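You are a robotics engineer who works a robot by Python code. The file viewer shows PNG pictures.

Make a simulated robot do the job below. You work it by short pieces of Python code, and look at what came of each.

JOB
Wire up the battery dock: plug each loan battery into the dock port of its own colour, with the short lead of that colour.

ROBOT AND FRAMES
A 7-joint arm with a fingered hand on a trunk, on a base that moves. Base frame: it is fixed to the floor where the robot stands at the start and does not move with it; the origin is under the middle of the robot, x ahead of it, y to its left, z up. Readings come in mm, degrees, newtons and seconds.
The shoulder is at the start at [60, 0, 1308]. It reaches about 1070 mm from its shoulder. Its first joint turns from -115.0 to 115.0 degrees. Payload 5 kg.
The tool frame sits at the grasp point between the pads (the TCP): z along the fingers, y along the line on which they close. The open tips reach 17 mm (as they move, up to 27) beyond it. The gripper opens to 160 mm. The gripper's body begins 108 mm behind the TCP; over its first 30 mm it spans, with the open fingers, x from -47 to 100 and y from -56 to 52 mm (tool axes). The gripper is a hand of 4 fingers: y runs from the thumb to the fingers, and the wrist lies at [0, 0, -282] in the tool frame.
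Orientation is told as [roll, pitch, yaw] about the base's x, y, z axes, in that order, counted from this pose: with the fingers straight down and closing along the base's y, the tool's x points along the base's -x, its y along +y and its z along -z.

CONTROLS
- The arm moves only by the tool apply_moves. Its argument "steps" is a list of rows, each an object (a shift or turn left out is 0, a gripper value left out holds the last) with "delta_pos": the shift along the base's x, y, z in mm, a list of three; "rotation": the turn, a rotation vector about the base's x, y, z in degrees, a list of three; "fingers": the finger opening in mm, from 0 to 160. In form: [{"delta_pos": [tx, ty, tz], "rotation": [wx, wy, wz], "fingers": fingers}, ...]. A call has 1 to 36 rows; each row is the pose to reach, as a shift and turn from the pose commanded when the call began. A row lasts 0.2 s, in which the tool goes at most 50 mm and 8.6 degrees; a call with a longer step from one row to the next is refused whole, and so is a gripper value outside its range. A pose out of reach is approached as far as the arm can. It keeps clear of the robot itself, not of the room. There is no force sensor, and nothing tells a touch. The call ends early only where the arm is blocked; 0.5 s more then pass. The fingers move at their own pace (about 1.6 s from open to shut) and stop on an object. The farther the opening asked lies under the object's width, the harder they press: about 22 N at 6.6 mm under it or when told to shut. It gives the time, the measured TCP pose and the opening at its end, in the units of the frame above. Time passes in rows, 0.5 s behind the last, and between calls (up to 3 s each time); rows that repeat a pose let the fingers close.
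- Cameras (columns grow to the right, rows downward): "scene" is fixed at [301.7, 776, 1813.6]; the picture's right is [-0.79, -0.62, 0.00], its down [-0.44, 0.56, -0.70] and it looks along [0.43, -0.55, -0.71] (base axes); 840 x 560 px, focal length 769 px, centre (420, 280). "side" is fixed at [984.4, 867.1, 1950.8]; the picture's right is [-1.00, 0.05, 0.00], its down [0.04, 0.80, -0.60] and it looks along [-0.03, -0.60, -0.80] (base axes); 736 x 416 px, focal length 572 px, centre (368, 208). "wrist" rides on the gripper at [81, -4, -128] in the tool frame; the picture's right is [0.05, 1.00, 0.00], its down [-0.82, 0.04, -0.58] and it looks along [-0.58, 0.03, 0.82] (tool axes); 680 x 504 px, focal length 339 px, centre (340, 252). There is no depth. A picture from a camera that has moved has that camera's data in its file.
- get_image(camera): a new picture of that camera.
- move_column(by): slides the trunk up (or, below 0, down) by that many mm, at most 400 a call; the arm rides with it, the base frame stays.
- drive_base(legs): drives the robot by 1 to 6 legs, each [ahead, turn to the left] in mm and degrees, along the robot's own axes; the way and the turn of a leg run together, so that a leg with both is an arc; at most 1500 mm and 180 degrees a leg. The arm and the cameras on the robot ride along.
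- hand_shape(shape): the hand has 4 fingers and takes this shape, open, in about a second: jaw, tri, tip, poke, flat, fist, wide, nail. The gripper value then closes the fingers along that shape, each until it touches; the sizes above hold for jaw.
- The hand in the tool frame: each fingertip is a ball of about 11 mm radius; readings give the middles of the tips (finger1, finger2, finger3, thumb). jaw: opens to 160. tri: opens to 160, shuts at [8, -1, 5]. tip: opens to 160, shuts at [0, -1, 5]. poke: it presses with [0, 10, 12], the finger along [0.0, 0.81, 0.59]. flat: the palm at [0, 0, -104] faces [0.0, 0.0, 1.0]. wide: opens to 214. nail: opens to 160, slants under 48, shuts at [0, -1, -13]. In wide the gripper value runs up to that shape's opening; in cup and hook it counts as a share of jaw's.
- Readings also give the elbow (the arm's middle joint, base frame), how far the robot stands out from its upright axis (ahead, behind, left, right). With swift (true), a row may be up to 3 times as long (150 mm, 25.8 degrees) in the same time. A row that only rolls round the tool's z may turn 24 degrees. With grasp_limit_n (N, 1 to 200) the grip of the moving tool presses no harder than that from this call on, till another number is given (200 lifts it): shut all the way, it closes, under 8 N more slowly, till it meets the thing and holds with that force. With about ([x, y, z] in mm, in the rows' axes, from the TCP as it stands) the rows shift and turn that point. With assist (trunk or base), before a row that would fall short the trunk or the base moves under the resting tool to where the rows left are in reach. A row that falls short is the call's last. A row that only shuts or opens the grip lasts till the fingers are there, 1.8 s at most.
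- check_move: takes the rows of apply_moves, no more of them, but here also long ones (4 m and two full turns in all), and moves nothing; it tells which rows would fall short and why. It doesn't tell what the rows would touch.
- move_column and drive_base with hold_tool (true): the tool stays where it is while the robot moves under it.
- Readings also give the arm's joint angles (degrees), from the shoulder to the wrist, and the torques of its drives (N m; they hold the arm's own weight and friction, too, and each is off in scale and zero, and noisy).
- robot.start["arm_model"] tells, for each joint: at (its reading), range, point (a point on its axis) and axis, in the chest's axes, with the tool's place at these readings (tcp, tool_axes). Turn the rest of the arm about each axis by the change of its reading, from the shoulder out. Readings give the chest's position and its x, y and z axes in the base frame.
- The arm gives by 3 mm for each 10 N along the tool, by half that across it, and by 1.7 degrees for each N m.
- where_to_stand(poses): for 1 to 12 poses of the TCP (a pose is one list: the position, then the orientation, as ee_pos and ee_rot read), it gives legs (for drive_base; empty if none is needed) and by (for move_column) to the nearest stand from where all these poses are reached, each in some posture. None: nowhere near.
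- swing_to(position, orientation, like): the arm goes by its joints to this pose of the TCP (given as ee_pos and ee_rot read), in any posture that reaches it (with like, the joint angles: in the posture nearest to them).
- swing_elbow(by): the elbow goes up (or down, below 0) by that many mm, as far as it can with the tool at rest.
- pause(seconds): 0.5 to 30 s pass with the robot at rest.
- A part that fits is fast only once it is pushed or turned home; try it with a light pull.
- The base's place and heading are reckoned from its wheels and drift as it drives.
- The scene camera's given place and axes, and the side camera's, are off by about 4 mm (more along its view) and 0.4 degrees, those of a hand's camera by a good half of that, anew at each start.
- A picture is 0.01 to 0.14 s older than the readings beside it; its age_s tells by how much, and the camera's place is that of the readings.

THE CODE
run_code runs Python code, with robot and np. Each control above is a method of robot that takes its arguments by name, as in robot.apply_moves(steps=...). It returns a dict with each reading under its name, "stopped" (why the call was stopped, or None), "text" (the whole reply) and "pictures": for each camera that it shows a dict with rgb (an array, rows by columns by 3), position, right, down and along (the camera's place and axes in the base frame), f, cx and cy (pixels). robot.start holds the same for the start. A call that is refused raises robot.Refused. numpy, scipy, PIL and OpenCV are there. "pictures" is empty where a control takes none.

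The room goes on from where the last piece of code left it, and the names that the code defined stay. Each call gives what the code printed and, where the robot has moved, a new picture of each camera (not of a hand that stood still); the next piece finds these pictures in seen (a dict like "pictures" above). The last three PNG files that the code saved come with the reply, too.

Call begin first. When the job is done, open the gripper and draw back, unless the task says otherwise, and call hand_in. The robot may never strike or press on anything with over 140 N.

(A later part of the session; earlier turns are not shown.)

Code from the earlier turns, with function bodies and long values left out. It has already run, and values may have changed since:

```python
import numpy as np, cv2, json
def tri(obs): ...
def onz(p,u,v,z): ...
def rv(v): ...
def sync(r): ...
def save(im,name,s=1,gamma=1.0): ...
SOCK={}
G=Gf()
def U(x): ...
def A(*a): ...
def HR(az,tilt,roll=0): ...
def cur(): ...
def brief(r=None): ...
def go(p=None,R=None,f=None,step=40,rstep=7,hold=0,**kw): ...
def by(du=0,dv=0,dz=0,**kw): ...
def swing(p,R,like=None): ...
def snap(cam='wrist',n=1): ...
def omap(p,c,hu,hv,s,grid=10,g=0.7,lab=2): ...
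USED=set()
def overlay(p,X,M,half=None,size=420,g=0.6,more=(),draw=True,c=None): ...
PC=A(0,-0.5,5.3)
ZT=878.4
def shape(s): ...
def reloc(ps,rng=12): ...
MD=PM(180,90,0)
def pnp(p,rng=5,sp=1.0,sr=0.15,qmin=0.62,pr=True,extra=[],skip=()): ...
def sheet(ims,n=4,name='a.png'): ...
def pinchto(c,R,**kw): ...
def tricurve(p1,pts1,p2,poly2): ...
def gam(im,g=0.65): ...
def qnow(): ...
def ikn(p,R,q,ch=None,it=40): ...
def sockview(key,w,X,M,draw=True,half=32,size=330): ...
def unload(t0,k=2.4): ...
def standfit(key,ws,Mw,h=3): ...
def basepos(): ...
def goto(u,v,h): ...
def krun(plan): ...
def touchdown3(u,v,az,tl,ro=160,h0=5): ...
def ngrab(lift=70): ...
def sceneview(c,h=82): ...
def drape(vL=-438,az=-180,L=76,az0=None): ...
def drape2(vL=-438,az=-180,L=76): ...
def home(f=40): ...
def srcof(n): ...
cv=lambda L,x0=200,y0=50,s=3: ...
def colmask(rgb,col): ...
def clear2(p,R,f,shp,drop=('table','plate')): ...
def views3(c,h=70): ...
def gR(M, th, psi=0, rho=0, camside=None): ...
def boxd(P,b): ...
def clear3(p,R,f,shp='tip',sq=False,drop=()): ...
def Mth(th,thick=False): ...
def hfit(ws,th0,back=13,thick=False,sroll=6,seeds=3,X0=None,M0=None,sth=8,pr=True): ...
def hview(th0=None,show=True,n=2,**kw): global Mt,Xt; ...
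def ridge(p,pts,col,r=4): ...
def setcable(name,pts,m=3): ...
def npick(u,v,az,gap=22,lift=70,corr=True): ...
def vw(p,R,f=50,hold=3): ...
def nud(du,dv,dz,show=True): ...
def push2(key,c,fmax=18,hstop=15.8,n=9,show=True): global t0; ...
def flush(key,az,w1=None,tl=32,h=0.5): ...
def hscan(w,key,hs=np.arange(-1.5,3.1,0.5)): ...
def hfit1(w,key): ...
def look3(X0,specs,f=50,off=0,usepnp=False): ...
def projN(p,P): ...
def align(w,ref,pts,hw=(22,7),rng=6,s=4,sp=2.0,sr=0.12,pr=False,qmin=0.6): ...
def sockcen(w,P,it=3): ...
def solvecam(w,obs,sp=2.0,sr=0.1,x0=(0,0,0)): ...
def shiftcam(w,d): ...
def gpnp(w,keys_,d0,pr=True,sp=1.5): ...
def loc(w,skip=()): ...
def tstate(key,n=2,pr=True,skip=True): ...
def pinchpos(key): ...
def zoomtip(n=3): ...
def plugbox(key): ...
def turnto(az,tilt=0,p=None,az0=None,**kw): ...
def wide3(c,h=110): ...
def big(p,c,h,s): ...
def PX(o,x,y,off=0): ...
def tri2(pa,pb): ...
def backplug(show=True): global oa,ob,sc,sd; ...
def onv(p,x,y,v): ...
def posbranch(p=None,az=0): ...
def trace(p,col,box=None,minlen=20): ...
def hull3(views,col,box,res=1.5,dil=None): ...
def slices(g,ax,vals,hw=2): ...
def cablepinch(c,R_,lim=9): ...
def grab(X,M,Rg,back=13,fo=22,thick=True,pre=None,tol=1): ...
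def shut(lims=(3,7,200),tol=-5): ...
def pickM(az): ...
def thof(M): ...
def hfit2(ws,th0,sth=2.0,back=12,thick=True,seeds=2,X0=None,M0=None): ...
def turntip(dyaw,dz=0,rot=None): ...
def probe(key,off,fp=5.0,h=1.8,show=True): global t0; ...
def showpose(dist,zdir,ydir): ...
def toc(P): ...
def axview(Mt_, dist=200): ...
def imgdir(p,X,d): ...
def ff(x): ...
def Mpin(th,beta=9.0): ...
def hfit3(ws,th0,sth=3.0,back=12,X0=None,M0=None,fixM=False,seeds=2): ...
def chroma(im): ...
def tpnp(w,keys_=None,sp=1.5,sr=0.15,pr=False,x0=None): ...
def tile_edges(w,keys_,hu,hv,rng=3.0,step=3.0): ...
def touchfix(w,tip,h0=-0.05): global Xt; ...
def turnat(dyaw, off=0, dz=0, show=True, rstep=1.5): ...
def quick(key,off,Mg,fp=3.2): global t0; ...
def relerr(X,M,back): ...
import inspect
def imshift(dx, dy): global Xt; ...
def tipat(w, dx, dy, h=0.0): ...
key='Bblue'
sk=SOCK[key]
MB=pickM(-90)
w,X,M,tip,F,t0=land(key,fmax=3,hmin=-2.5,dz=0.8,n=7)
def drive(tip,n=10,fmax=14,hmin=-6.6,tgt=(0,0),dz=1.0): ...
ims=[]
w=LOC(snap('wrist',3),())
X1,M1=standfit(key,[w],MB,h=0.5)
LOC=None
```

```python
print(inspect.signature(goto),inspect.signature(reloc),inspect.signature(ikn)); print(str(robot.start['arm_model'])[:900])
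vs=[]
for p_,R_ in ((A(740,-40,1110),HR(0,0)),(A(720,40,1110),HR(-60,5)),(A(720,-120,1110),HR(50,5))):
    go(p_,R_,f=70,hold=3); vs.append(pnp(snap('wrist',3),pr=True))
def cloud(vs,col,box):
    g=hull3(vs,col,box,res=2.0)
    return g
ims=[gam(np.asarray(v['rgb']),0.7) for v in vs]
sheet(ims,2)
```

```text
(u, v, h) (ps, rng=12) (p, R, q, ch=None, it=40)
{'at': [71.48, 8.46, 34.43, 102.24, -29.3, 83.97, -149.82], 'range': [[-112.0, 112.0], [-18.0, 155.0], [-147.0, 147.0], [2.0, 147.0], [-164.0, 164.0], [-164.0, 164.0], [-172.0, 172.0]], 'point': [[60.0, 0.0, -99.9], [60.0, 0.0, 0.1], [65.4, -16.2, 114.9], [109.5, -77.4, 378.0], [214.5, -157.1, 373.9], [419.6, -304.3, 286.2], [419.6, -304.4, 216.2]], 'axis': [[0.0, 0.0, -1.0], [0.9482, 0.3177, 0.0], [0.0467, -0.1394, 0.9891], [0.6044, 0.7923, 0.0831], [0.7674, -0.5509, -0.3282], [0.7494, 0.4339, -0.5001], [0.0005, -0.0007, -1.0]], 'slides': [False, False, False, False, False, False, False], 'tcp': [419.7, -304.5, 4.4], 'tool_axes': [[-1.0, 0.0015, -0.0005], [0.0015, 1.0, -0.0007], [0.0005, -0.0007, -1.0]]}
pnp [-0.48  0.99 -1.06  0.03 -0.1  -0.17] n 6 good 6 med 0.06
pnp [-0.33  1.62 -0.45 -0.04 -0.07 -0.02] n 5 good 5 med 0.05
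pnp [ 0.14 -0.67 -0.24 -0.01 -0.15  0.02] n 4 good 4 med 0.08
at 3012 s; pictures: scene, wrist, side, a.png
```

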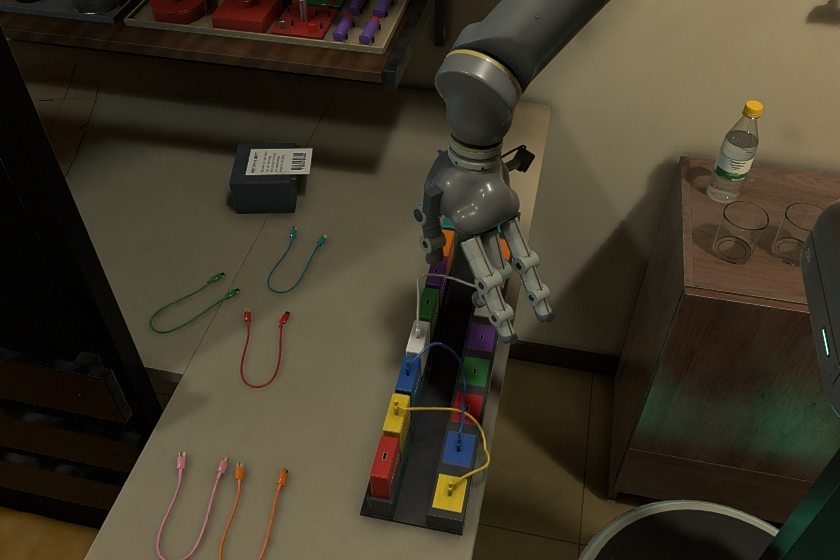

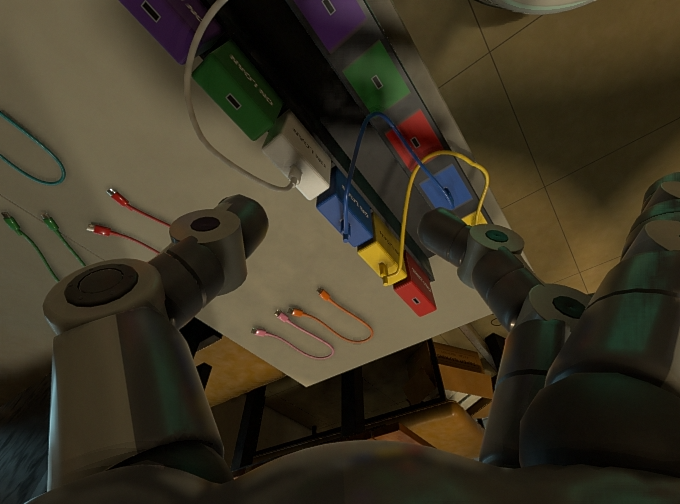

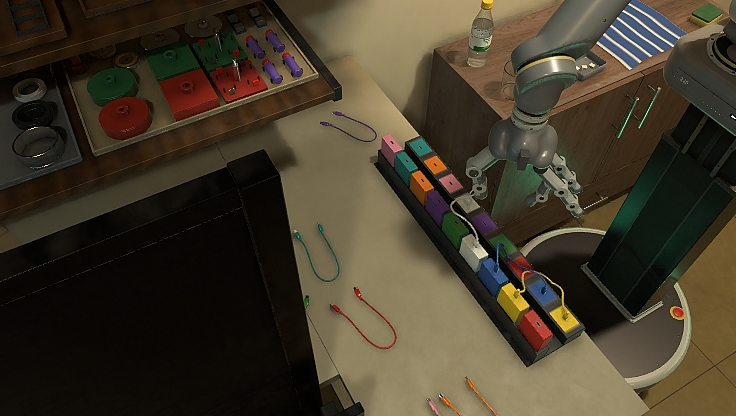

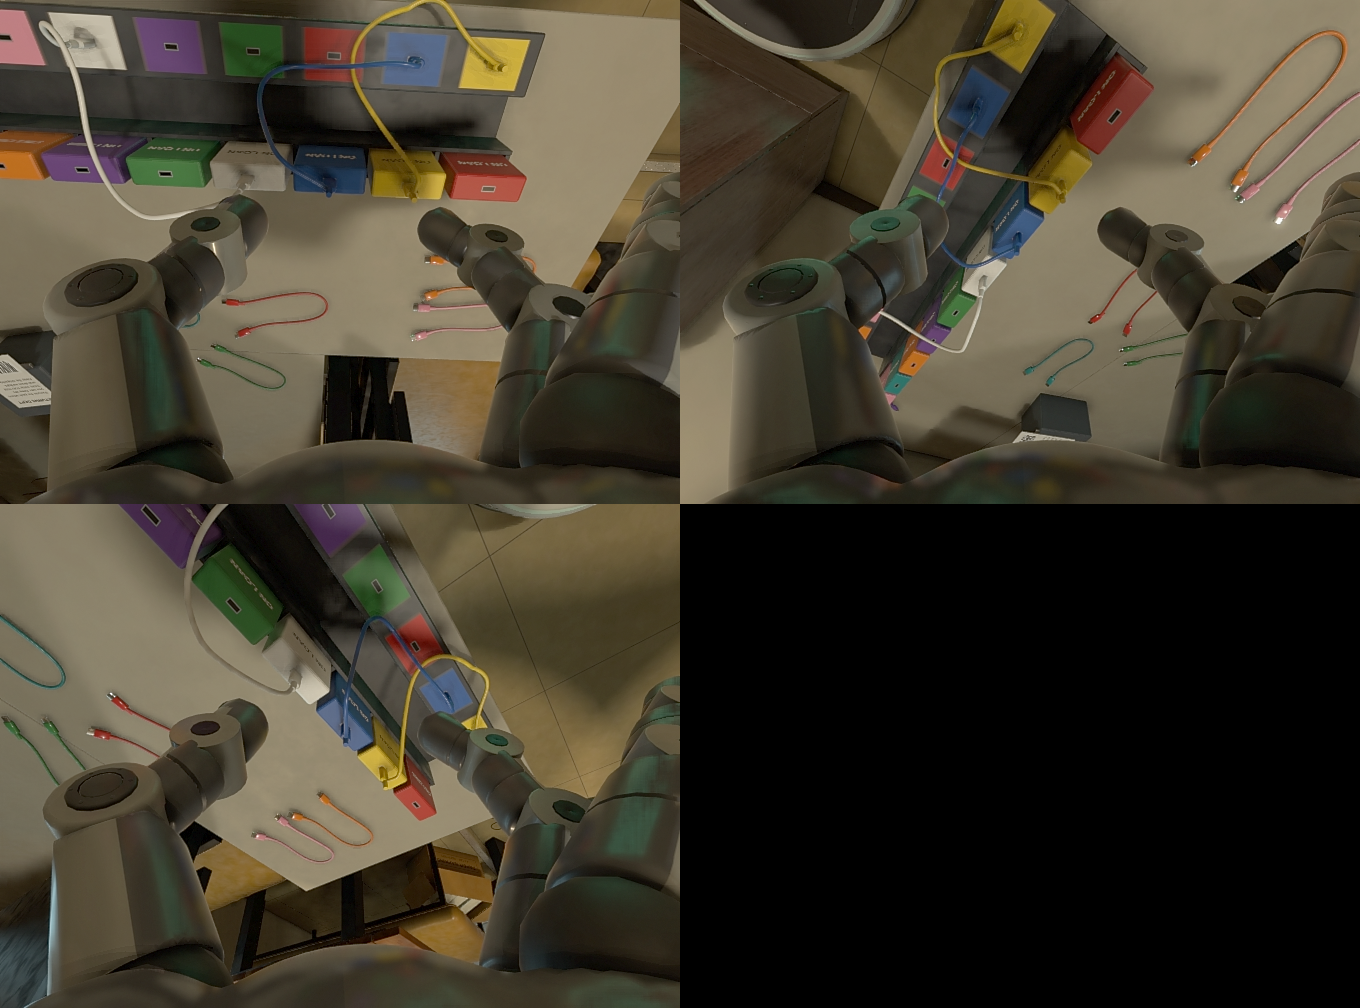

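```python
print('blue')
cb=tricurve(vs[0],[(413,63),(360,66),(310,66),(275,72),(261,95),(266,135),(290,168),(325,187)],vs[2],[(448,194),(425,165),(400,130),(385,116),(375,114),(365,128),(354,160),(347,200),(345,236)])
print('yellow')
cy=tricurve(vs[0],[(497,65),(470,35),(440,3),(400,13),(365,35),(353,65),(362,105),(390,150),(413,192)],vs[1],[(335,35),(300,50),(268,60),(258,80),(256,115),(265,145),(285,165),(325,178),(378,186)])
```

```text
blue
(413, 63) [699.2  34.7 822.3] 0.01
(360, 66) [714.3 -17.5 737.2] 0.05
(310, 66) [700.1 -71.4 884.2] 0.04
(275, 72) [700.5 -96.3 929.7] 0.07
(261, 95) [ 712.3 -102.7  960.3] 0.03
(266, 135) [731.6 -94.1 995.1] 0.07
(290, 168) [ 750.   -76.3 1008.2] 0.06
(325, 187) [769.6 -51.7 993.9] 0.08
yellow
(497, 65) [ 675.6   31.8 1051.7] 0.06
(470, 35) [667.9  55.6 926.6] 0.0
(440, 3) [649.5  32.1 908.9] 0.74
(400, 13) [656.7   0.1 921.3] 0.07
(365, 35) [672.2 -25.  917.2] 0.05
(353, 65) [692.9 -33.4 925.4] 0.06
(362, 105) [719.8 -24.5 941.2] 0.18
(390, 150) [746.7  -1.  968.6] 0.05
(413, 192) [770.5  18.8 987.9] 2.49
at 3012 s; pictures: none, as the robot has not moved
```

```python
for rl in (-25,25):
    R_=HR(88,0,rl); print(rl,np.round(R_[:,2],2),np.round(R_[:,1],2))
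    for c in (A(675,-95,938),A(700,-95,938),A(722,-95,936),A(728,-95,930)):
        p_=c-R_@PC; q,e=ikn(p_,R_,qnow()); print('  ',c,clear3(p_,R_,4),np.round(q),round(e,3))
```

```text
-25 [ 0.  0. -1.] [-0.92 -0.39  0.  ]
   [675. -95. 938.] (3.9, 'f2nail', 'bar') [  17.   51.   16.  117.  -50.   21. -171.] 0.0
   [700. -95. 938.] (3.9, 'f2nail', 'bar') [  20.   53.   21.  113.  -55.   26. -171.] 0.0
   [722. -95. 936.] (-12.4, 'th', 'bats') [  24.   56.   26.  109.  -60.   32. -171.] 0.001
   [728. -95. 930.] (-18.8, 'th', 'bats') [  24.   58.   26.  107.  -61.   32. -171.] 0.001
25 [ 0.  0. -1.] [-0.89  0.45  0.  ]
   [675. -95. 938.] (3.9, 'f2nail', 'bar') [   4.   49.    2.  117.  -10.   15. -153.] 0.0
   [700. -95. 938.] (3.9, 'f2nail', 'bar') [   4.   51.    2.  113.  -11.   19. -154.] 0.0
   [722. -95. 936.] (-15.1, 'th', 'archW0') [   4.   52.    3.  109.  -12.   22. -155.] 0.0
   [728. -95. 930.] (-17.6, 'th', 'bats') [   4.   53.    3.  107.  -12.   22. -155.] 0.0
at 3012 s; pictures: none, as the robot has not moved
```

```python
for az in (70,80):
  for ln in (20,30):
    R_=rv([0,-ln,0])@HR(az,0); print(az,ln,np.round(R_[:,2],2),np.round(R_[:,1],2))
    for c in (A(672,-92,940),A(700,-92,940),A(722,-92,938),A(728,-92,935)):
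        p_=c-R_@PC; q,e=ikn(p_,R_,qnow()); print('  ',c,clear3(p_,R_,4),np.round(q),round(e,3))
```

```text
70 20 [ 0.34  0.   -0.94] [-0.88  0.34 -0.32]
   [672. -92. 940.] (2.4, 'f2nail', 'bar') [  -0.   48.   -2.  133.    1.  -25. -149.] 0.0
   [700. -92. 940.] (2.4, 'f2nail', 'bar') [  -0.   49.   -2.  129.   -1.  -20. -150.] 0.0
   [722. -92. 938.] (2.9, 'f2nail', 'bar') [   0.   50.   -2.  125.   -2.  -17. -150.] 0.0
   [728. -92. 935.] (-0.5, 'th', 'archW0') [   0.   51.   -2.  124.   -2.  -17. -150.] 0.0
70 30 [ 0.5   0.   -0.87] [-0.81  0.34 -0.47]
   [672. -92. 940.] (1.5, 'f2nail', 'bar') [   1.   52.   -1.  138.    9.  -46. -147.] 0.0
   [700. -92. 940.] (1.5, 'f2nail', 'bar') [   0.   52.   -2.  134.    8.  -42. -147.] 0.0
   [722. -92. 938.] (3.2, 'f2', 'bar') [  -0.   52.   -2.  130.    6.  -38. -147.] 0.0
   [728. -92. 935.] (1.8, 'f2', 'bar') [  -0.   53.   -2.  129.    6.  -37. -147.] 0.0
80 20 [ 0.34  0.   -0.94] [-0.93  0.17 -0.34]
   [672. -92. 940.] (2.5, 'f2nail', 'bar') [  -3.   49.   -5.  133.   -3.  -25. -154.] 0.0
   [700. -92. 940.] (2.5, 'f2nail', 'bar') [  -2.   49.   -4.  129.   -5.  -21. -154.] 0.0
   [722. -92. 938.] (3.2, 'f2nail', 'bar') [  -2.   50.   -4.  125.   -6.  -17. -155.] 0.0
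   [728. -92. 935.] (-0.6, 'th', 'bats') [  -2.   51.   -4.  124.   -7.  -17. -155.] 0.0
80 30 [ 0.5   0.   -0.87] [-0.85  0.17 -0.49]
   [672. -92. 940.] (1.7, 'f2nail', 'bar') [  -4.   52.   -5.  138.    7.  -47. -151.] 0.0
   [700. -92. 940.] (1.7, 'f2nail', 'bar') [  -4.   52.   -6.  134.    5.  -42. -151.] 0.0
   [722. -92. 938.] (2.9, 'f2', 'bar') [  -4.   53.   -6.  130.    3.  -38. -151.] 0.0
   [728. -92. 935.] (1.3, 'f2', 'bar') [  -4.   53.   -6.  129.    3.  -38. -151.] 0.0
at 3012 s; pictures: none, as the robot has not moved
```

```python
R_=rv([0,-22,0])@HR(75,0)
go(A(660,-100,1030),HR(70,5),f=4); pinchto(A(665,-99,975),R_); pinchto(A(668,-99,941),R_,tol=1,hold=1)
ims=[gam(np.asarray(snap('wrist',2)['rgb']),0.7)]
pinchto(A(700,-99,941),R_,tol=0,step=10); pinchto(A(724,-97,938),R_,tol=-1,step=8,hold=2); brief()
ims.append(gam(np.asarray(snap('wrist',2)['rgb']),0.7))
pinchto(A(712,-104,950),R_,tol=-1,step=10); pinchto(A(680,-110,1020),R_,tol=-1); go(A(715,-100,1110),HR(40,5),f=60,hold=2)
sheet(ims,2)
```

```text
t 3017.7 at [721.5 -96.5 942.3] err [-0.1  0.3 -0.5] rerr [-0.1  0.   0.2] gap 4.5 q [  -6   51   -9  126  -14  -22 -138] elb [ 549.  -52. 1591.]
at 3021 s; pictures: scene, wrist, side, a.png
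```

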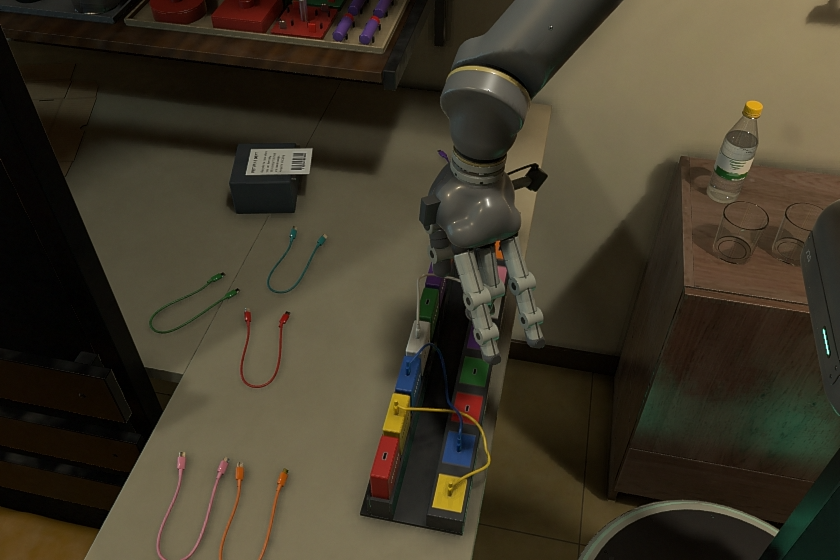

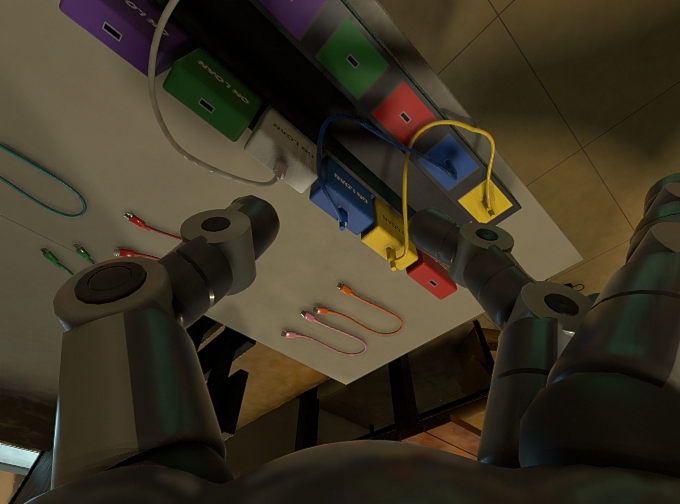

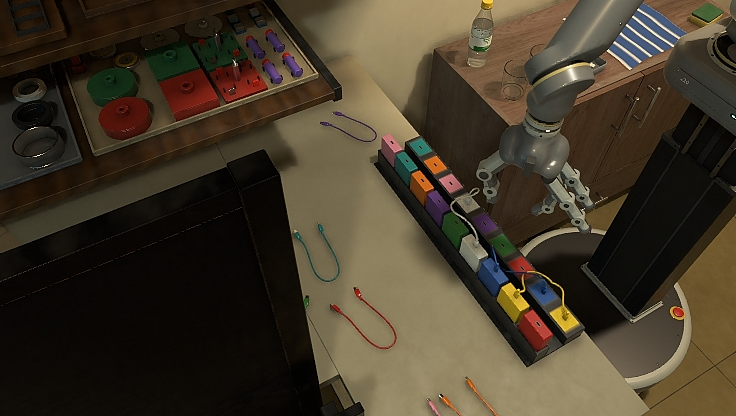

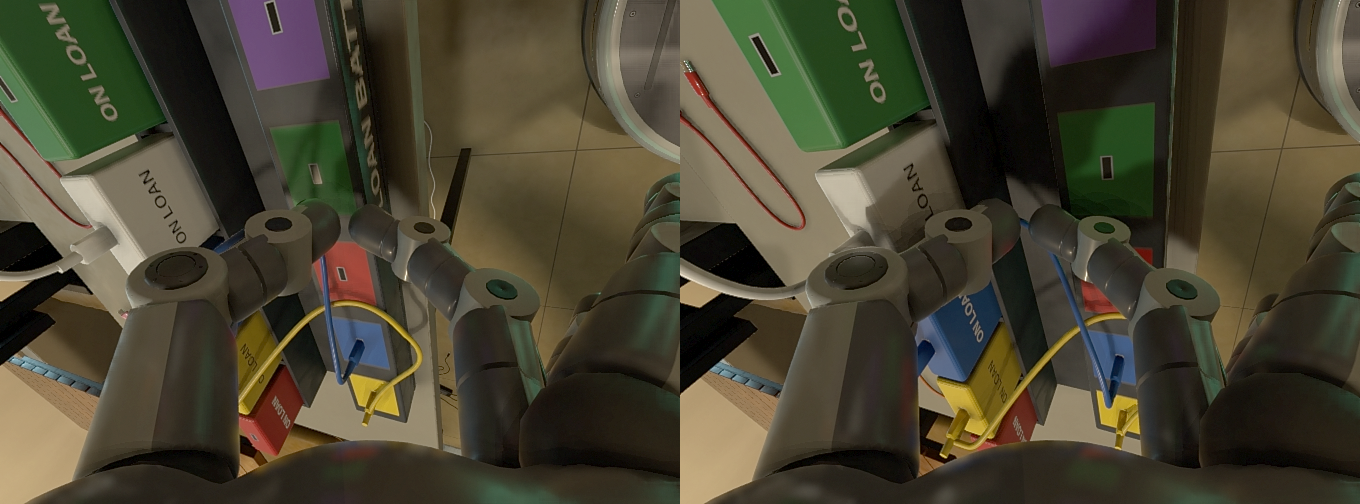

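```python
w=pnp(snap('wrist',2),pr=True); print(onz(w,383,133,922),onz(w,350,120,922),onz(w,408,150,926))
go(A(640,-250,1150),HR(0,0),f=60)
def stand(u,v,h=0,views=None):
    goto(u,v,h)
    swing(*cur(),like=qnow())
    ws=[]
    for p_ in (views or (A(740,-260,1120),A(730,-390,1090))):
        go(p_,HR(0,0),hold=3); ws.append(snap('wrist',3))
    reloc(ws); swing(*cur(),like=qnow()); print('base',basepos()); brief()
stand(320,-100,0)
go(A(985,-180,1010),HR(-20,0),hold=3); w=snap('wrist',3)
save(omap(w,A(1030,-140,ZT+3),80,110,4),'a.png')
```

```text
pnp [-0.45 -0.32 -0.    0.02 -0.03 -0.05] n 5 good 5 med 0.06
[710.42 -54.81 922.  ] [722.59 -85.18 922.  ] [704.58 -27.16 926.  ]
legs [[  0.  -8.]
 [155.   0.]
 [  0.   8.]]
Traceback (most recent call last):
  File "code422", line 10, in <module>
    stand(320,-100,0)
    ~~~~~^^^^^^^^^^^^
  File "code422", line 4, in stand
    goto(u,v,h)
    ~~~~^^^^^^^
  File "code140", line 9, in goto
    print('legs',np.round(legs)); drive(legs)
                                  ~~~~~^^^^^^
  File "code411", line 4, in drive
    try: F,tip=nud(round(lat[0],2),round(lat[1],2),-dz,show=bool(i%2))
                   ~~~~~^^^^^^^^^^
TypeError: type numpy.ndarray doesn't define __round__ method
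at 3023 s; pictures: scene, wrist, side
```

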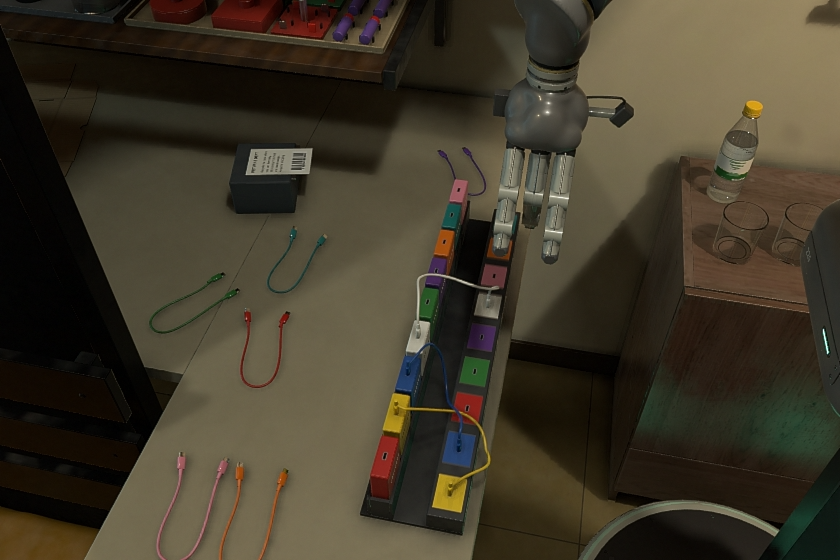

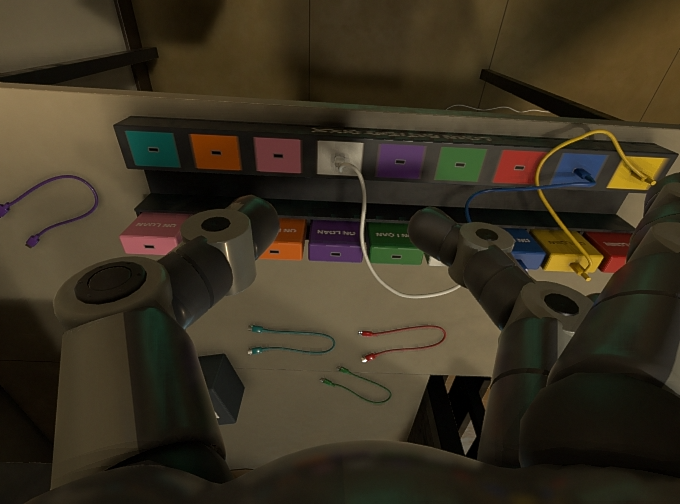

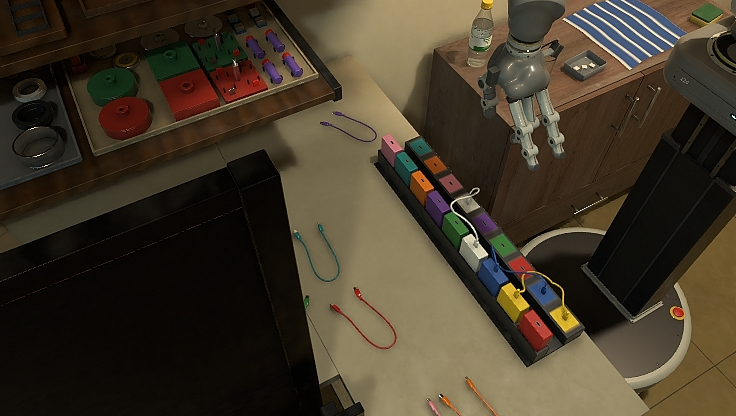

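```python
import linecache
shove=drive
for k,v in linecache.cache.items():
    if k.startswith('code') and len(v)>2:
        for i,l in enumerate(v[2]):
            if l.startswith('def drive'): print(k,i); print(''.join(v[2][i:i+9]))
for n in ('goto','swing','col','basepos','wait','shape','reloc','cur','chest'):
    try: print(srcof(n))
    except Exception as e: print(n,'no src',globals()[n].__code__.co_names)
```

```text
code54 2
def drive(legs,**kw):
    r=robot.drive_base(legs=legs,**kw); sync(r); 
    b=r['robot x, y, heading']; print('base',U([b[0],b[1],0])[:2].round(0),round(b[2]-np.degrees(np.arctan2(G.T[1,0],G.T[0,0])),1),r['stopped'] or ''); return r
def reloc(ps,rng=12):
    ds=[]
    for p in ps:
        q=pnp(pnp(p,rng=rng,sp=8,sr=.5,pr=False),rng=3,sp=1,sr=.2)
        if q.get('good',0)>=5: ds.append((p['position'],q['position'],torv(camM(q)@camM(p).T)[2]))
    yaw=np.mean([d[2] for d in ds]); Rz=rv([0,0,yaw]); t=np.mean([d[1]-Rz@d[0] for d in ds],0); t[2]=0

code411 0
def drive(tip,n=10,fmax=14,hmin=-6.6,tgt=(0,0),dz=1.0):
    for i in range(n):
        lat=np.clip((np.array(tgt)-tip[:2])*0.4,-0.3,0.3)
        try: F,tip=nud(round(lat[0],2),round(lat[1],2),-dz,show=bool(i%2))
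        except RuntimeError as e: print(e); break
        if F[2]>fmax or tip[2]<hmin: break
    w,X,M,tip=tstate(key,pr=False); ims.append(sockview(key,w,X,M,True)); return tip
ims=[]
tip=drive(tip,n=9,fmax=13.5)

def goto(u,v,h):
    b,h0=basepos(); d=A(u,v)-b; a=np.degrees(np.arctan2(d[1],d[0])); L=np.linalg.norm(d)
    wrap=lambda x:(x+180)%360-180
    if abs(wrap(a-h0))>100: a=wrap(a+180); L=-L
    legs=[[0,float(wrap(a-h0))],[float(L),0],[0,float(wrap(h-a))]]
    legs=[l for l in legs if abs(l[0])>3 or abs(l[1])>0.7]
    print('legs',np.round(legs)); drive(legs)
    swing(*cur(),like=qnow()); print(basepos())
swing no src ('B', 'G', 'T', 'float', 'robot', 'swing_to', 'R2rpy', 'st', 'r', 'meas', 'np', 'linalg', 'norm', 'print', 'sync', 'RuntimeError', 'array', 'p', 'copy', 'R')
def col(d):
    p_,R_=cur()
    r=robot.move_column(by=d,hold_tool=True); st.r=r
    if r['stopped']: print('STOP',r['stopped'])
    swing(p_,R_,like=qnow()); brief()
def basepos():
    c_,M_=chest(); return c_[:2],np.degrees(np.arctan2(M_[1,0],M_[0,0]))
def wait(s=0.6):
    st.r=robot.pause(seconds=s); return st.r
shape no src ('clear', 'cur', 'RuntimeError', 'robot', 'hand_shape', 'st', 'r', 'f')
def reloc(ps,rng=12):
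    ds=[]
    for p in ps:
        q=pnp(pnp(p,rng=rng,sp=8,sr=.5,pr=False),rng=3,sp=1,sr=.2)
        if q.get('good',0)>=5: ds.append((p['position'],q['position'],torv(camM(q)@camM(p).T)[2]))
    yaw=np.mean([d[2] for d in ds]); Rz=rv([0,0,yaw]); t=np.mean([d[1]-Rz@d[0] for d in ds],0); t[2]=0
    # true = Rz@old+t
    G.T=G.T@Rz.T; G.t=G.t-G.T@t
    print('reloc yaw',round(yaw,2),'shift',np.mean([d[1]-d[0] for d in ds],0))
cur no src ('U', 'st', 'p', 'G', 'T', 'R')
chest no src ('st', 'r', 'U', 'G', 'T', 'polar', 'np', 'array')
at 3023 s; pictures: none, as the robot has not moved
```

```python
def drive(legs,**kw):
    r=robot.drive_base(legs=legs,**kw); sync(r); 
    b=r['robot x, y, heading']; print('base',U([b[0],b[1],0])[:2].round(0),round(b[2]-np.degrees(np.arctan2(G.T[1,0],G.T[0,0])),1),r['stopped'] or ''); return r
import re,types
defs={}
for k,v in linecache.cache.items():
    if k.startswith('code') and len(v)>2:
        for l in v[2]:
            m=re.match(r'def (\w+)',l)
            if m: defs.setdefault(m.group(1),[]).append(k)
print([ (n,k) for n,k in defs.items() if n in ('stand','cloud','shove','tipat','imshift')])
print('not functions now:',[n for n in defs if not isinstance(globals().get(n),types.FunctionType)])
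print(sorted(defs))
stand(320,-100,0)
go(A(985,-180,1010),HR(-20,0),hold=3); w=snap('wrist',3)
save(omap(w,A(1030,-140,ZT+3),80,110,4),'a.png')
```

```text
[('imshift', ['code387']), ('tipat', ['code390']), ('cloud', ['code417']), ('stand', ['code422'])]
not functions now: ['res', 'best', 'LOC']
['A', 'B', 'HK', 'HR', 'LOC', 'Mpin', 'Mth', 'PM', 'PX', 'R2rpy', 'U', 'align', 'angs', 'approach', 'armclear', 'attip', 'axview', 'backplug', 'basepos', 'best', 'big', 'boxd', 'brief', 'by', 'cablepinch', 'camM', 'camat', 'camof', 'camz_from', 'cem', 'chest', 'chk', 'chroma', 'circ', 'clear', 'clear2', 'clear3', 'cloud', 'col', 'colmask', 'creep', 'crop', 'cur', 'desc', 'dragv', 'drape', 'drape2', 'drive', 'duo', 'enterkeys', 'exitkeys', 'ff', 'find_sock', 'fitin', 'fitinN', 'fitplug', 'fixcmd', 'fk', 'flush', 'fmask', 'fmt', 'force', 'gR', 'gam', 'go', 'goto', 'gpnp', 'grab', 'graspR', 'hand_pts', 'handfit', 'handmodel', 'hangfit', 'hfit', 'hfit1', 'hfit2', 'hfit3', 'home', 'hookpose', 'hover', 'hscan', 'hull', 'hull3', 'hview', 'ik', 'ikn', 'imgdir', 'imshift', 'inside', 'intool', 'jac', 'kgo', 'kplan', 'krun', 'land', 'liftout', 'loc', 'locate', 'look', 'look3', 'lookim', 'lookp', 'low', 'lowpt', 'lying', 'mW', 'manifold', 'meas', 'mkcam', 'nailpick', 'names', 'ngrab', 'npick', 'nud', 'omap', 'onv', 'onz', 'ortho', 'outkeys', 'outline', 'overlay', 'parts', 'path', 'pathcheck', 'pic', 'pickM', 'pinchc', 'pinchpos', 'pinchto', 'pivot', 'plugbox', 'pnp', 'posbranch', 'pose_in', 'postures', 'pr1', 'pred', 'prep', 'probe', 'proj', 'projN', 'pservo', 'push2', 'qnow', 'quick', 'ray', 'rayshift', 'rect', 'relerr', 'relfit', 'reloc', 'relocate', 'rep', 'res', 'restz', 'ridge', 'ring', 'rod', 'rows_to', 'rpy2R', 'run', 'rv', 'save', 'sceneview', 'score', 'sdf', 'seat', 'seg', 'servo',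 'setcable', 'setcam', 'shape', 'sheet', 'shiftcam', 'shifted', 'showman', 'showpose', 'shut', 'slerpR', 'slices', 'slidein', 'smv', 'snap', 'sockcen', 'sockim', 'sockview', 'sols', 'solvecam', 'srcof', 'stad', 'stand', 'standfit', 'step', 'sup', 'sv', 'swing', 'swq', 'sync', 'takeviews', 'thof', 'tile_edges', 'tipat', 'tipnow', 'tipview', 'toW', 'toc', 'toolfor', 'toolof', 'torv', 'touch', 'touchdown', 'touchdown2', 'touchdown3', 'touchfix', 'tpnp', 'tq', 'trace', 'tri', 'tri2', 'tricurve', 'tstate', 'turnat', 'turntip', 'turnto', 'unload', 'uz', 'verify', 'vfit', 'viewpose', 'views3', 'vw', 'wait', 'wide3', 'zoomtip']
legs [[  0.  -8.]
 [155.   0.]
 [  0.   8.]]
base [ 322. -102.] 0.2 
(array([ 319.21, -100.12]), np.float64(0.07404091362290856))
pnp [-0.02 -0.01 -0.01  0.   -0.    0.  ] n 11 good 11 med 0.06
pnp [-0.04 -0.01 -0.03  0.   -0.01  0.  ] n 6 good 6 med 0.05
reloc yaw 0.16 shift [-1.85  0.34 -0.39]
base (array([ 317.43, -100.61]), np.float64(0.2401330255825972))
t 3030.3 at [ 728.1 -389.4 1090.3] err [-0.2  0.   0.3] rerr [ 0.1 -0.1  0.1] gap 59.9 q [  42   30    2  121  -11   34 -137] elb [ 548. -247. 1693.]
at 3033 s; pictures: scene, wrist, side, a.png
```

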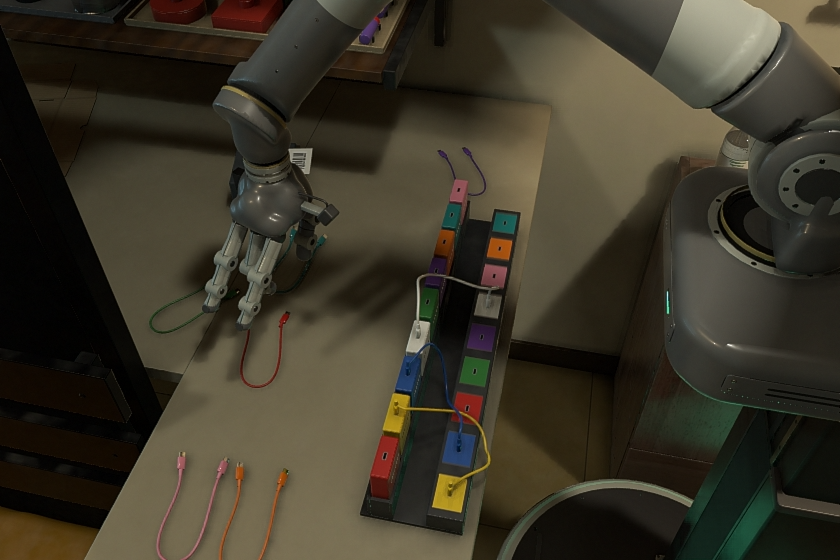

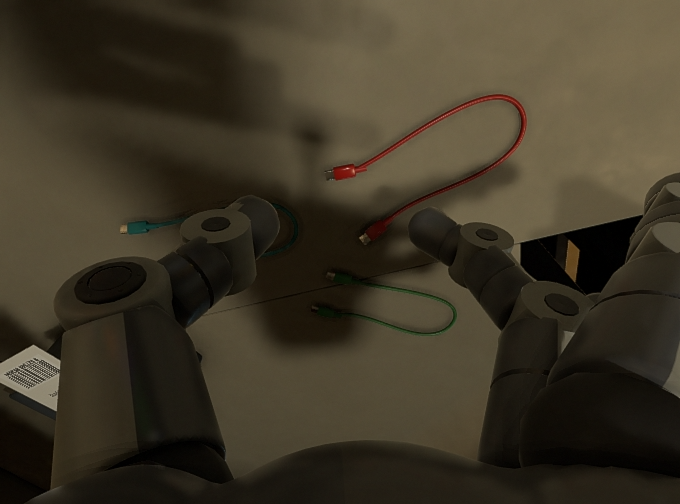

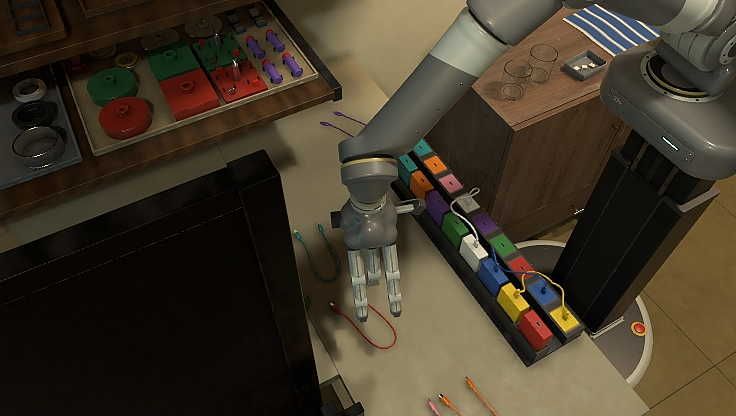

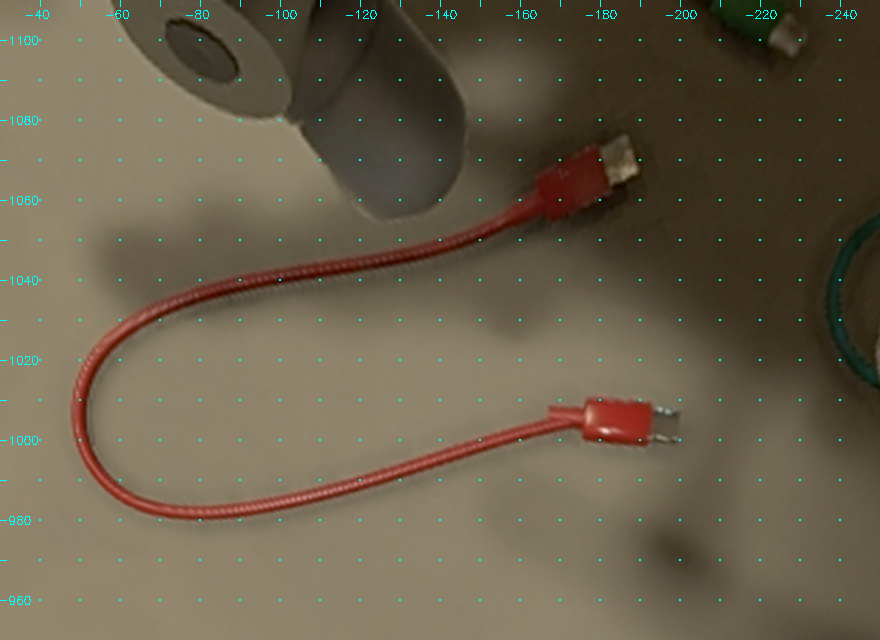

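```python
ims=[]
turnto(-94,0,p=(1000,-184,990))
npick(1004.7,-184.3,-94,corr=False)
sheet(ims,2)
```

```text
every row is in reach
down z -1.3 F [ 0.3 -1.   2.5]
gap 4.7
gap 2.7
at 3051 s; pictures: scene, wrist, side, a.png
```

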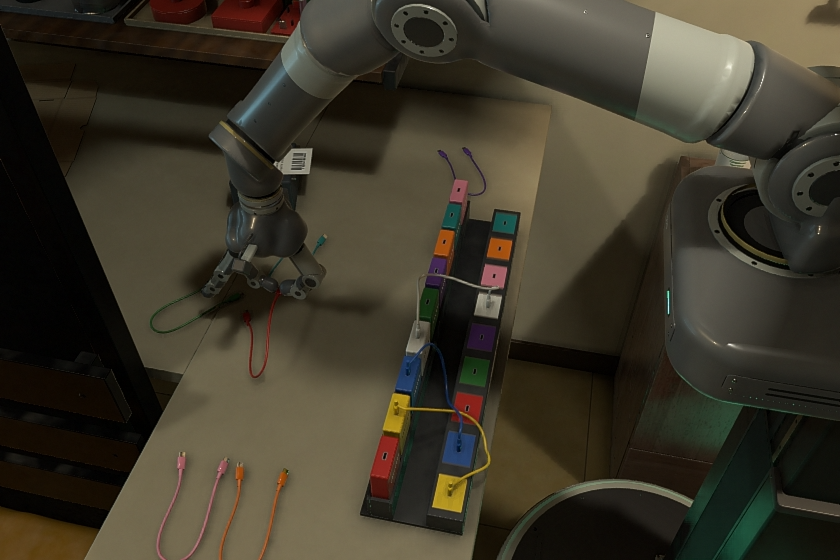

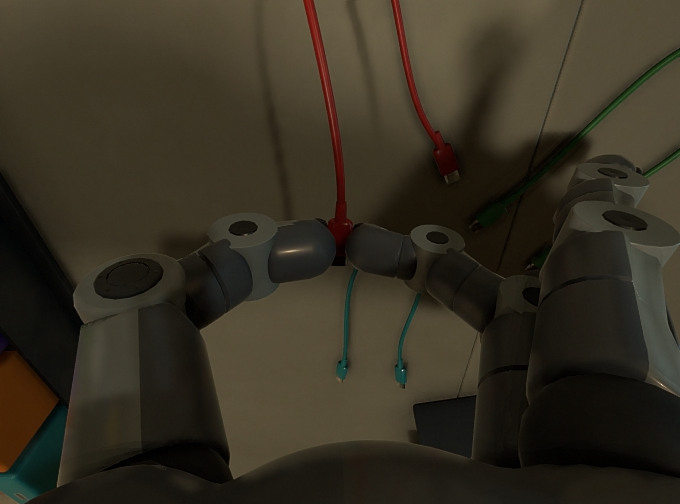

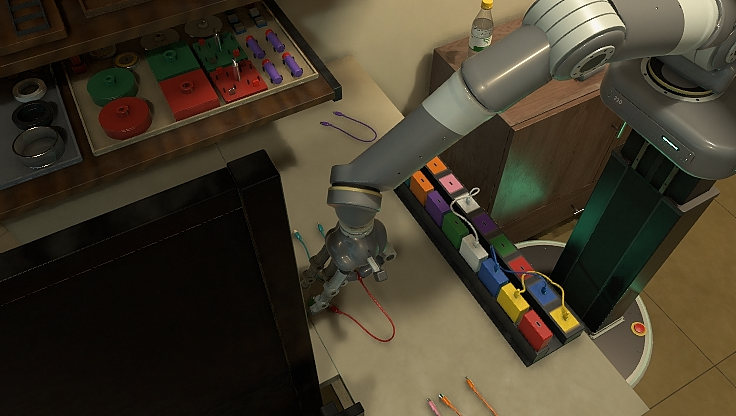

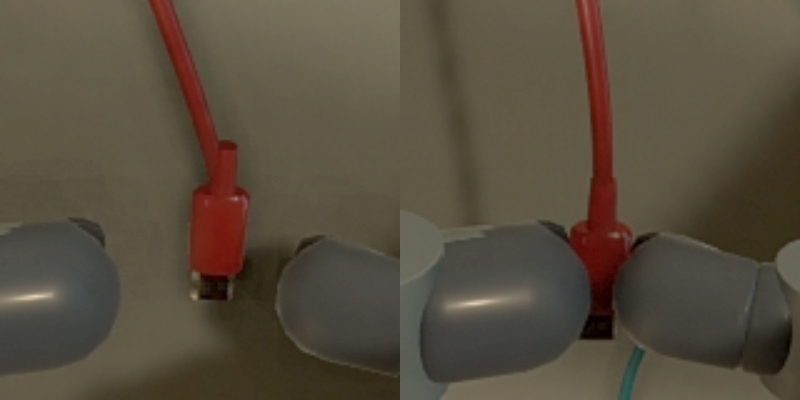

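```python
go(A(1000,-165,1060),HR(-94,0),step=25); go(A(960,-150,1200),HR(-80,0),step=30); go(A(900,-200,1310),HR(-45,0),step=30); go(A(780,-380,1310),HR(0,0),step=30,hold=2); brief()
goto(170,-80,0); brief()
go(A(600,-380,1250),HR(0,0),step=25,hold=5)
```

```text
t 3058.8 at [ 780.8 -377.7 1309.7] err [ 0.8  2.3 -0.3] rerr [-0.2  0.2 -0.1] gap 3.2 q [  15   14  -22  105  -14   73 -150] elb [ 500. -146. 1745.] 
legs [[   0.   -8.]
 [-148.    0.]
 [   0.    8.]]
base [160. -79.] -0.3 
(array([165.79, -81.06]), np.float64(-0.2697811601018245))
t 3062.4 at [ 627.7 -364.3 1310.6] err [ 0.4 -0.8  0.4] rerr [ 0.1 -0.  -0.1] gap 2.5 q [  15   14  -22  106  -14   72 -150] elb [ 346. -131. 1743.]
at 3065 s; pictures: scene, wrist, side
```

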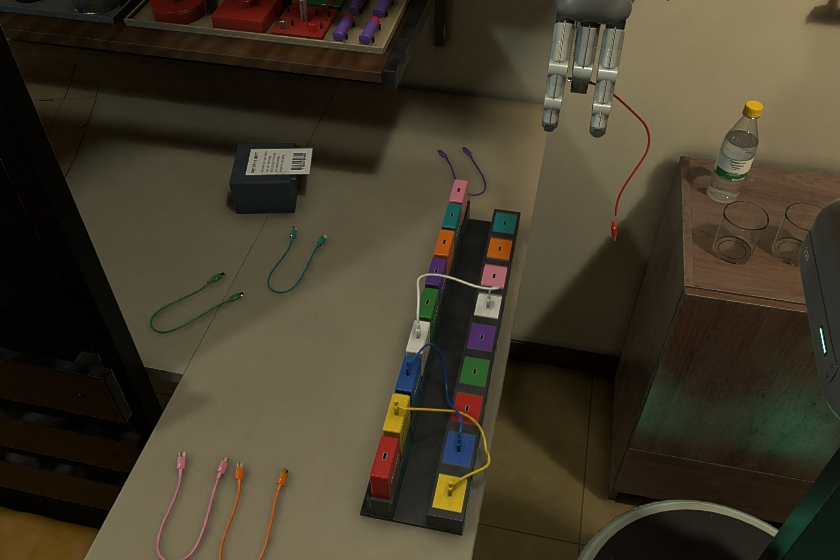

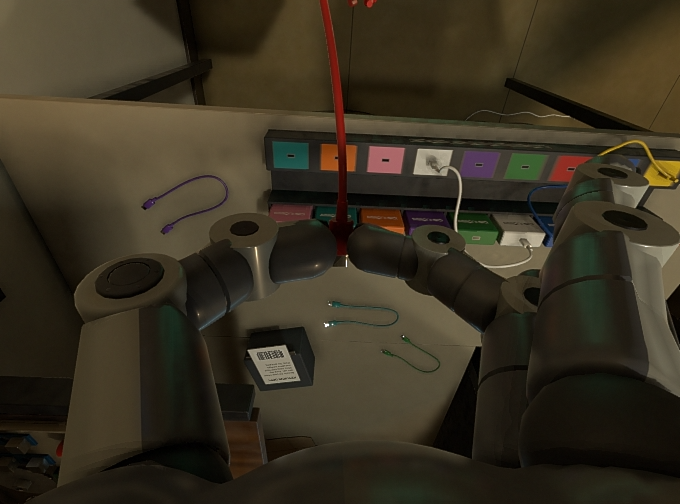

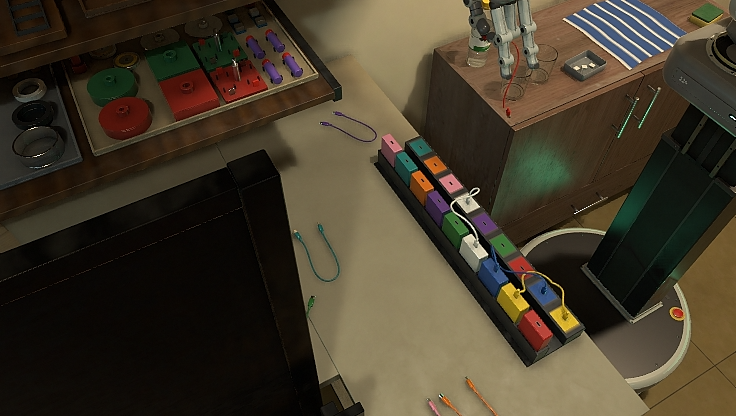

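```python
go(A(610,-380,1060),HR(0,0),step=25,hold=3); wa=snap('wrist',3)
go(A(680,-380,1045),HR(0,0),step=15,hold=3); wb=snap('wrist',3)
try:
    reloc([wa,wb]); swing(*cur(),like=qnow())
except Exception as e: print('reloc',e)
go(A(760,-380,1030),HR(0,0),step=15); go(A(825,-380,1010),HR(0,0),step=12,hold=3); brief()
```

```text
pnp [-0.02 -0.   -0.04  0.   -0.01  0.  ] n 5 good 5 med 0.03
pnp [-0.05  0.02 -0.01 -0.   -0.01 -0.  ] n 3 good 3 med 0.05
reloc yaw 0.11 shift [ 0.32  0.99 -0.88]
t 3079.3 at [ 825.3 -379.3 1010.4] err [0.3 0.7 0.4] rerr [-0.1 -0.1 -0.1] gap 2.3 q [  18   61  -14   73    1   55 -141] elb [ 563. -201. 1527.]
at 3079 s; pictures: scene, wrist, side
```

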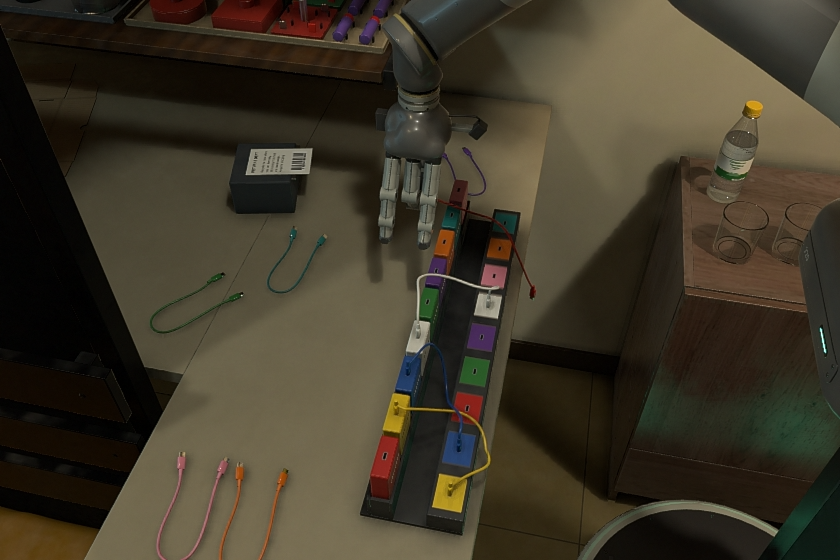

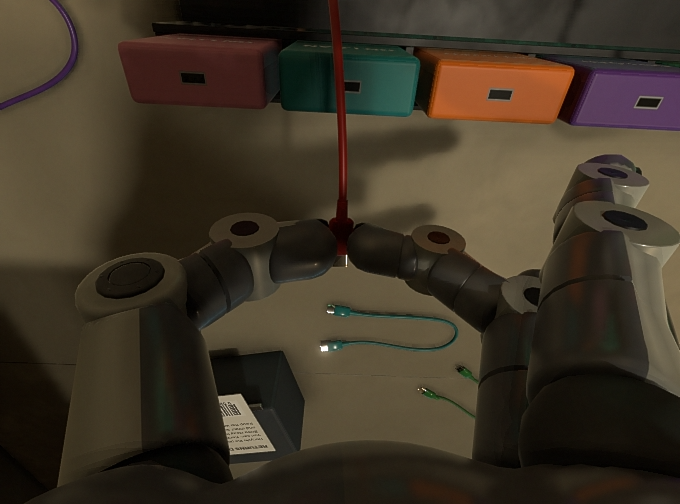

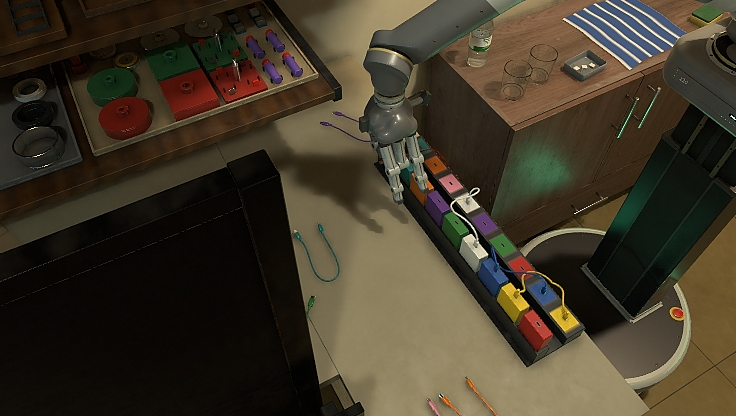

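```python
go(A(843,-380,990),HR(0,0),step=10); go(A(842,-380,958),HR(0,-8),step=8,hold=2); brief()
go(f=25,hold=6,grasp_limit_n=200)
ims=[gam(np.asarray(snap('wrist',2)['rgb']),0.7)]
go(f=45,hold=2); go(A(860,-380,1040),HR(0,0),step=15,hold=3)
sheet(ims,1)
```

```text
t 3082.1 at [ 840.6 -380.   957.5] err [-1.4 -0.  -0.5] rerr [-0.1  0.  -0. ] gap 2.3 q [  17   75  -16   53   -6   71 -140] elb [ 588. -202. 1441.]
at 3088 s; pictures: scene, wrist, side, a.png
```

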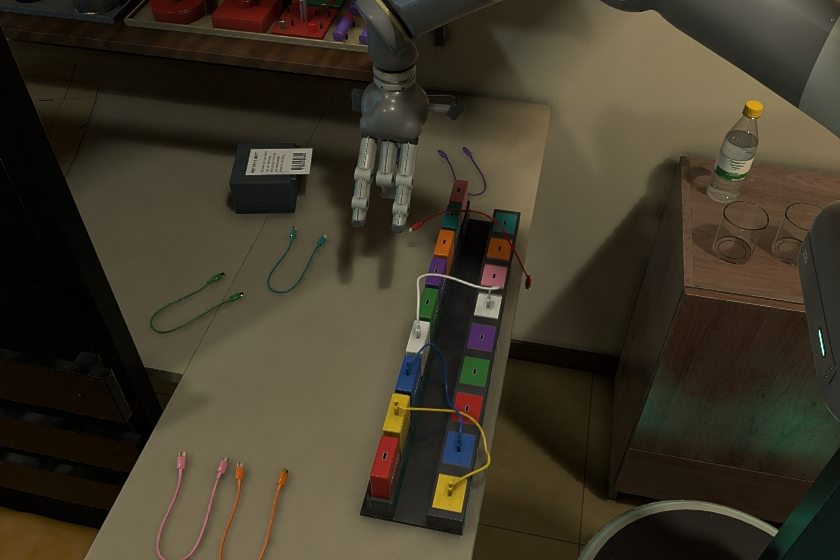

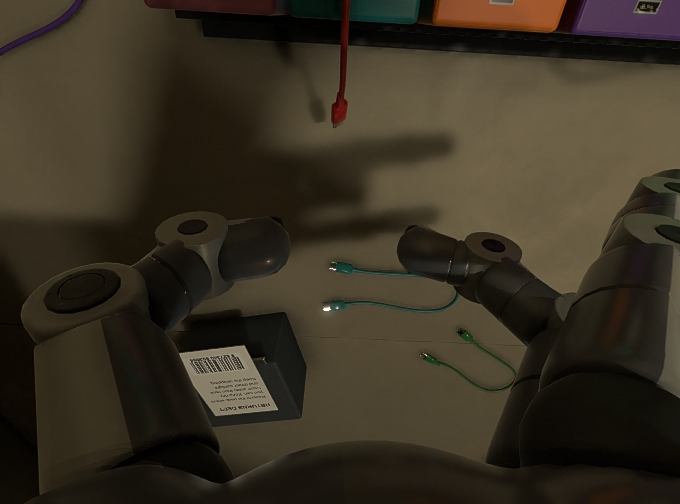

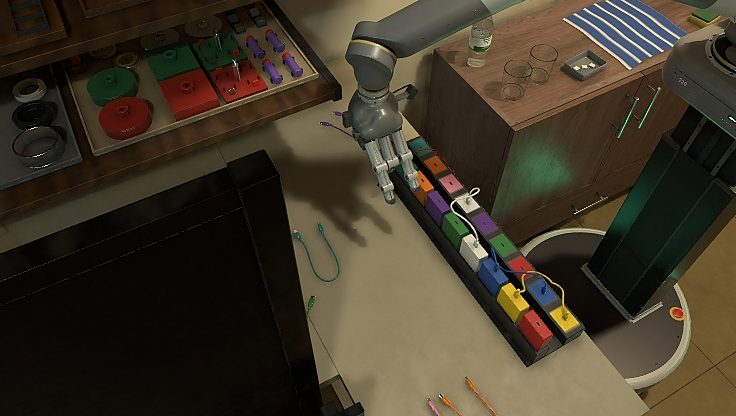

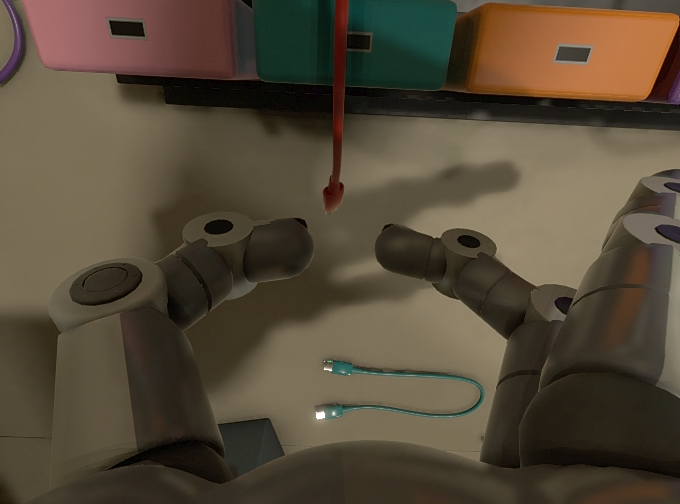

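```python
w0=snap('wrist',2); s0=snap('scene',2)
C,rs=tri([(w0,340,110),(s0,415,227)]); print(C,rs)
go(A(860,-360,1060),HR(0,0)); shape('tip'); go(f=50)
turnto(-90,5,p=(850,-350,1070))
ws=look3(C,[(-95,12,235),(-135,10,225),(-175,5,225),(-205,5,225)],f=50,usepnp=True)
brief()
ims=[big(w_,C,30,6)[0] for w_ in ws]
sheet(ims,4)
```

```text
[ 832.53 -384.84  934.79] [3.22, 3.22]
every row is in reach
skip -205 5 (-11.2, 'wrist', 'shelf')
t 3100.5 at [ 873.2 -380.   995.1] err [-0.6 -0.3 -0.5] rerr [0.1 0.1 0.2] gap 51.6 q [  4  82 -54  50  30  86  16] elb [ 607. -136. 1397.]
at 3101 s; pictures: scene, wrist, side, a.png
```

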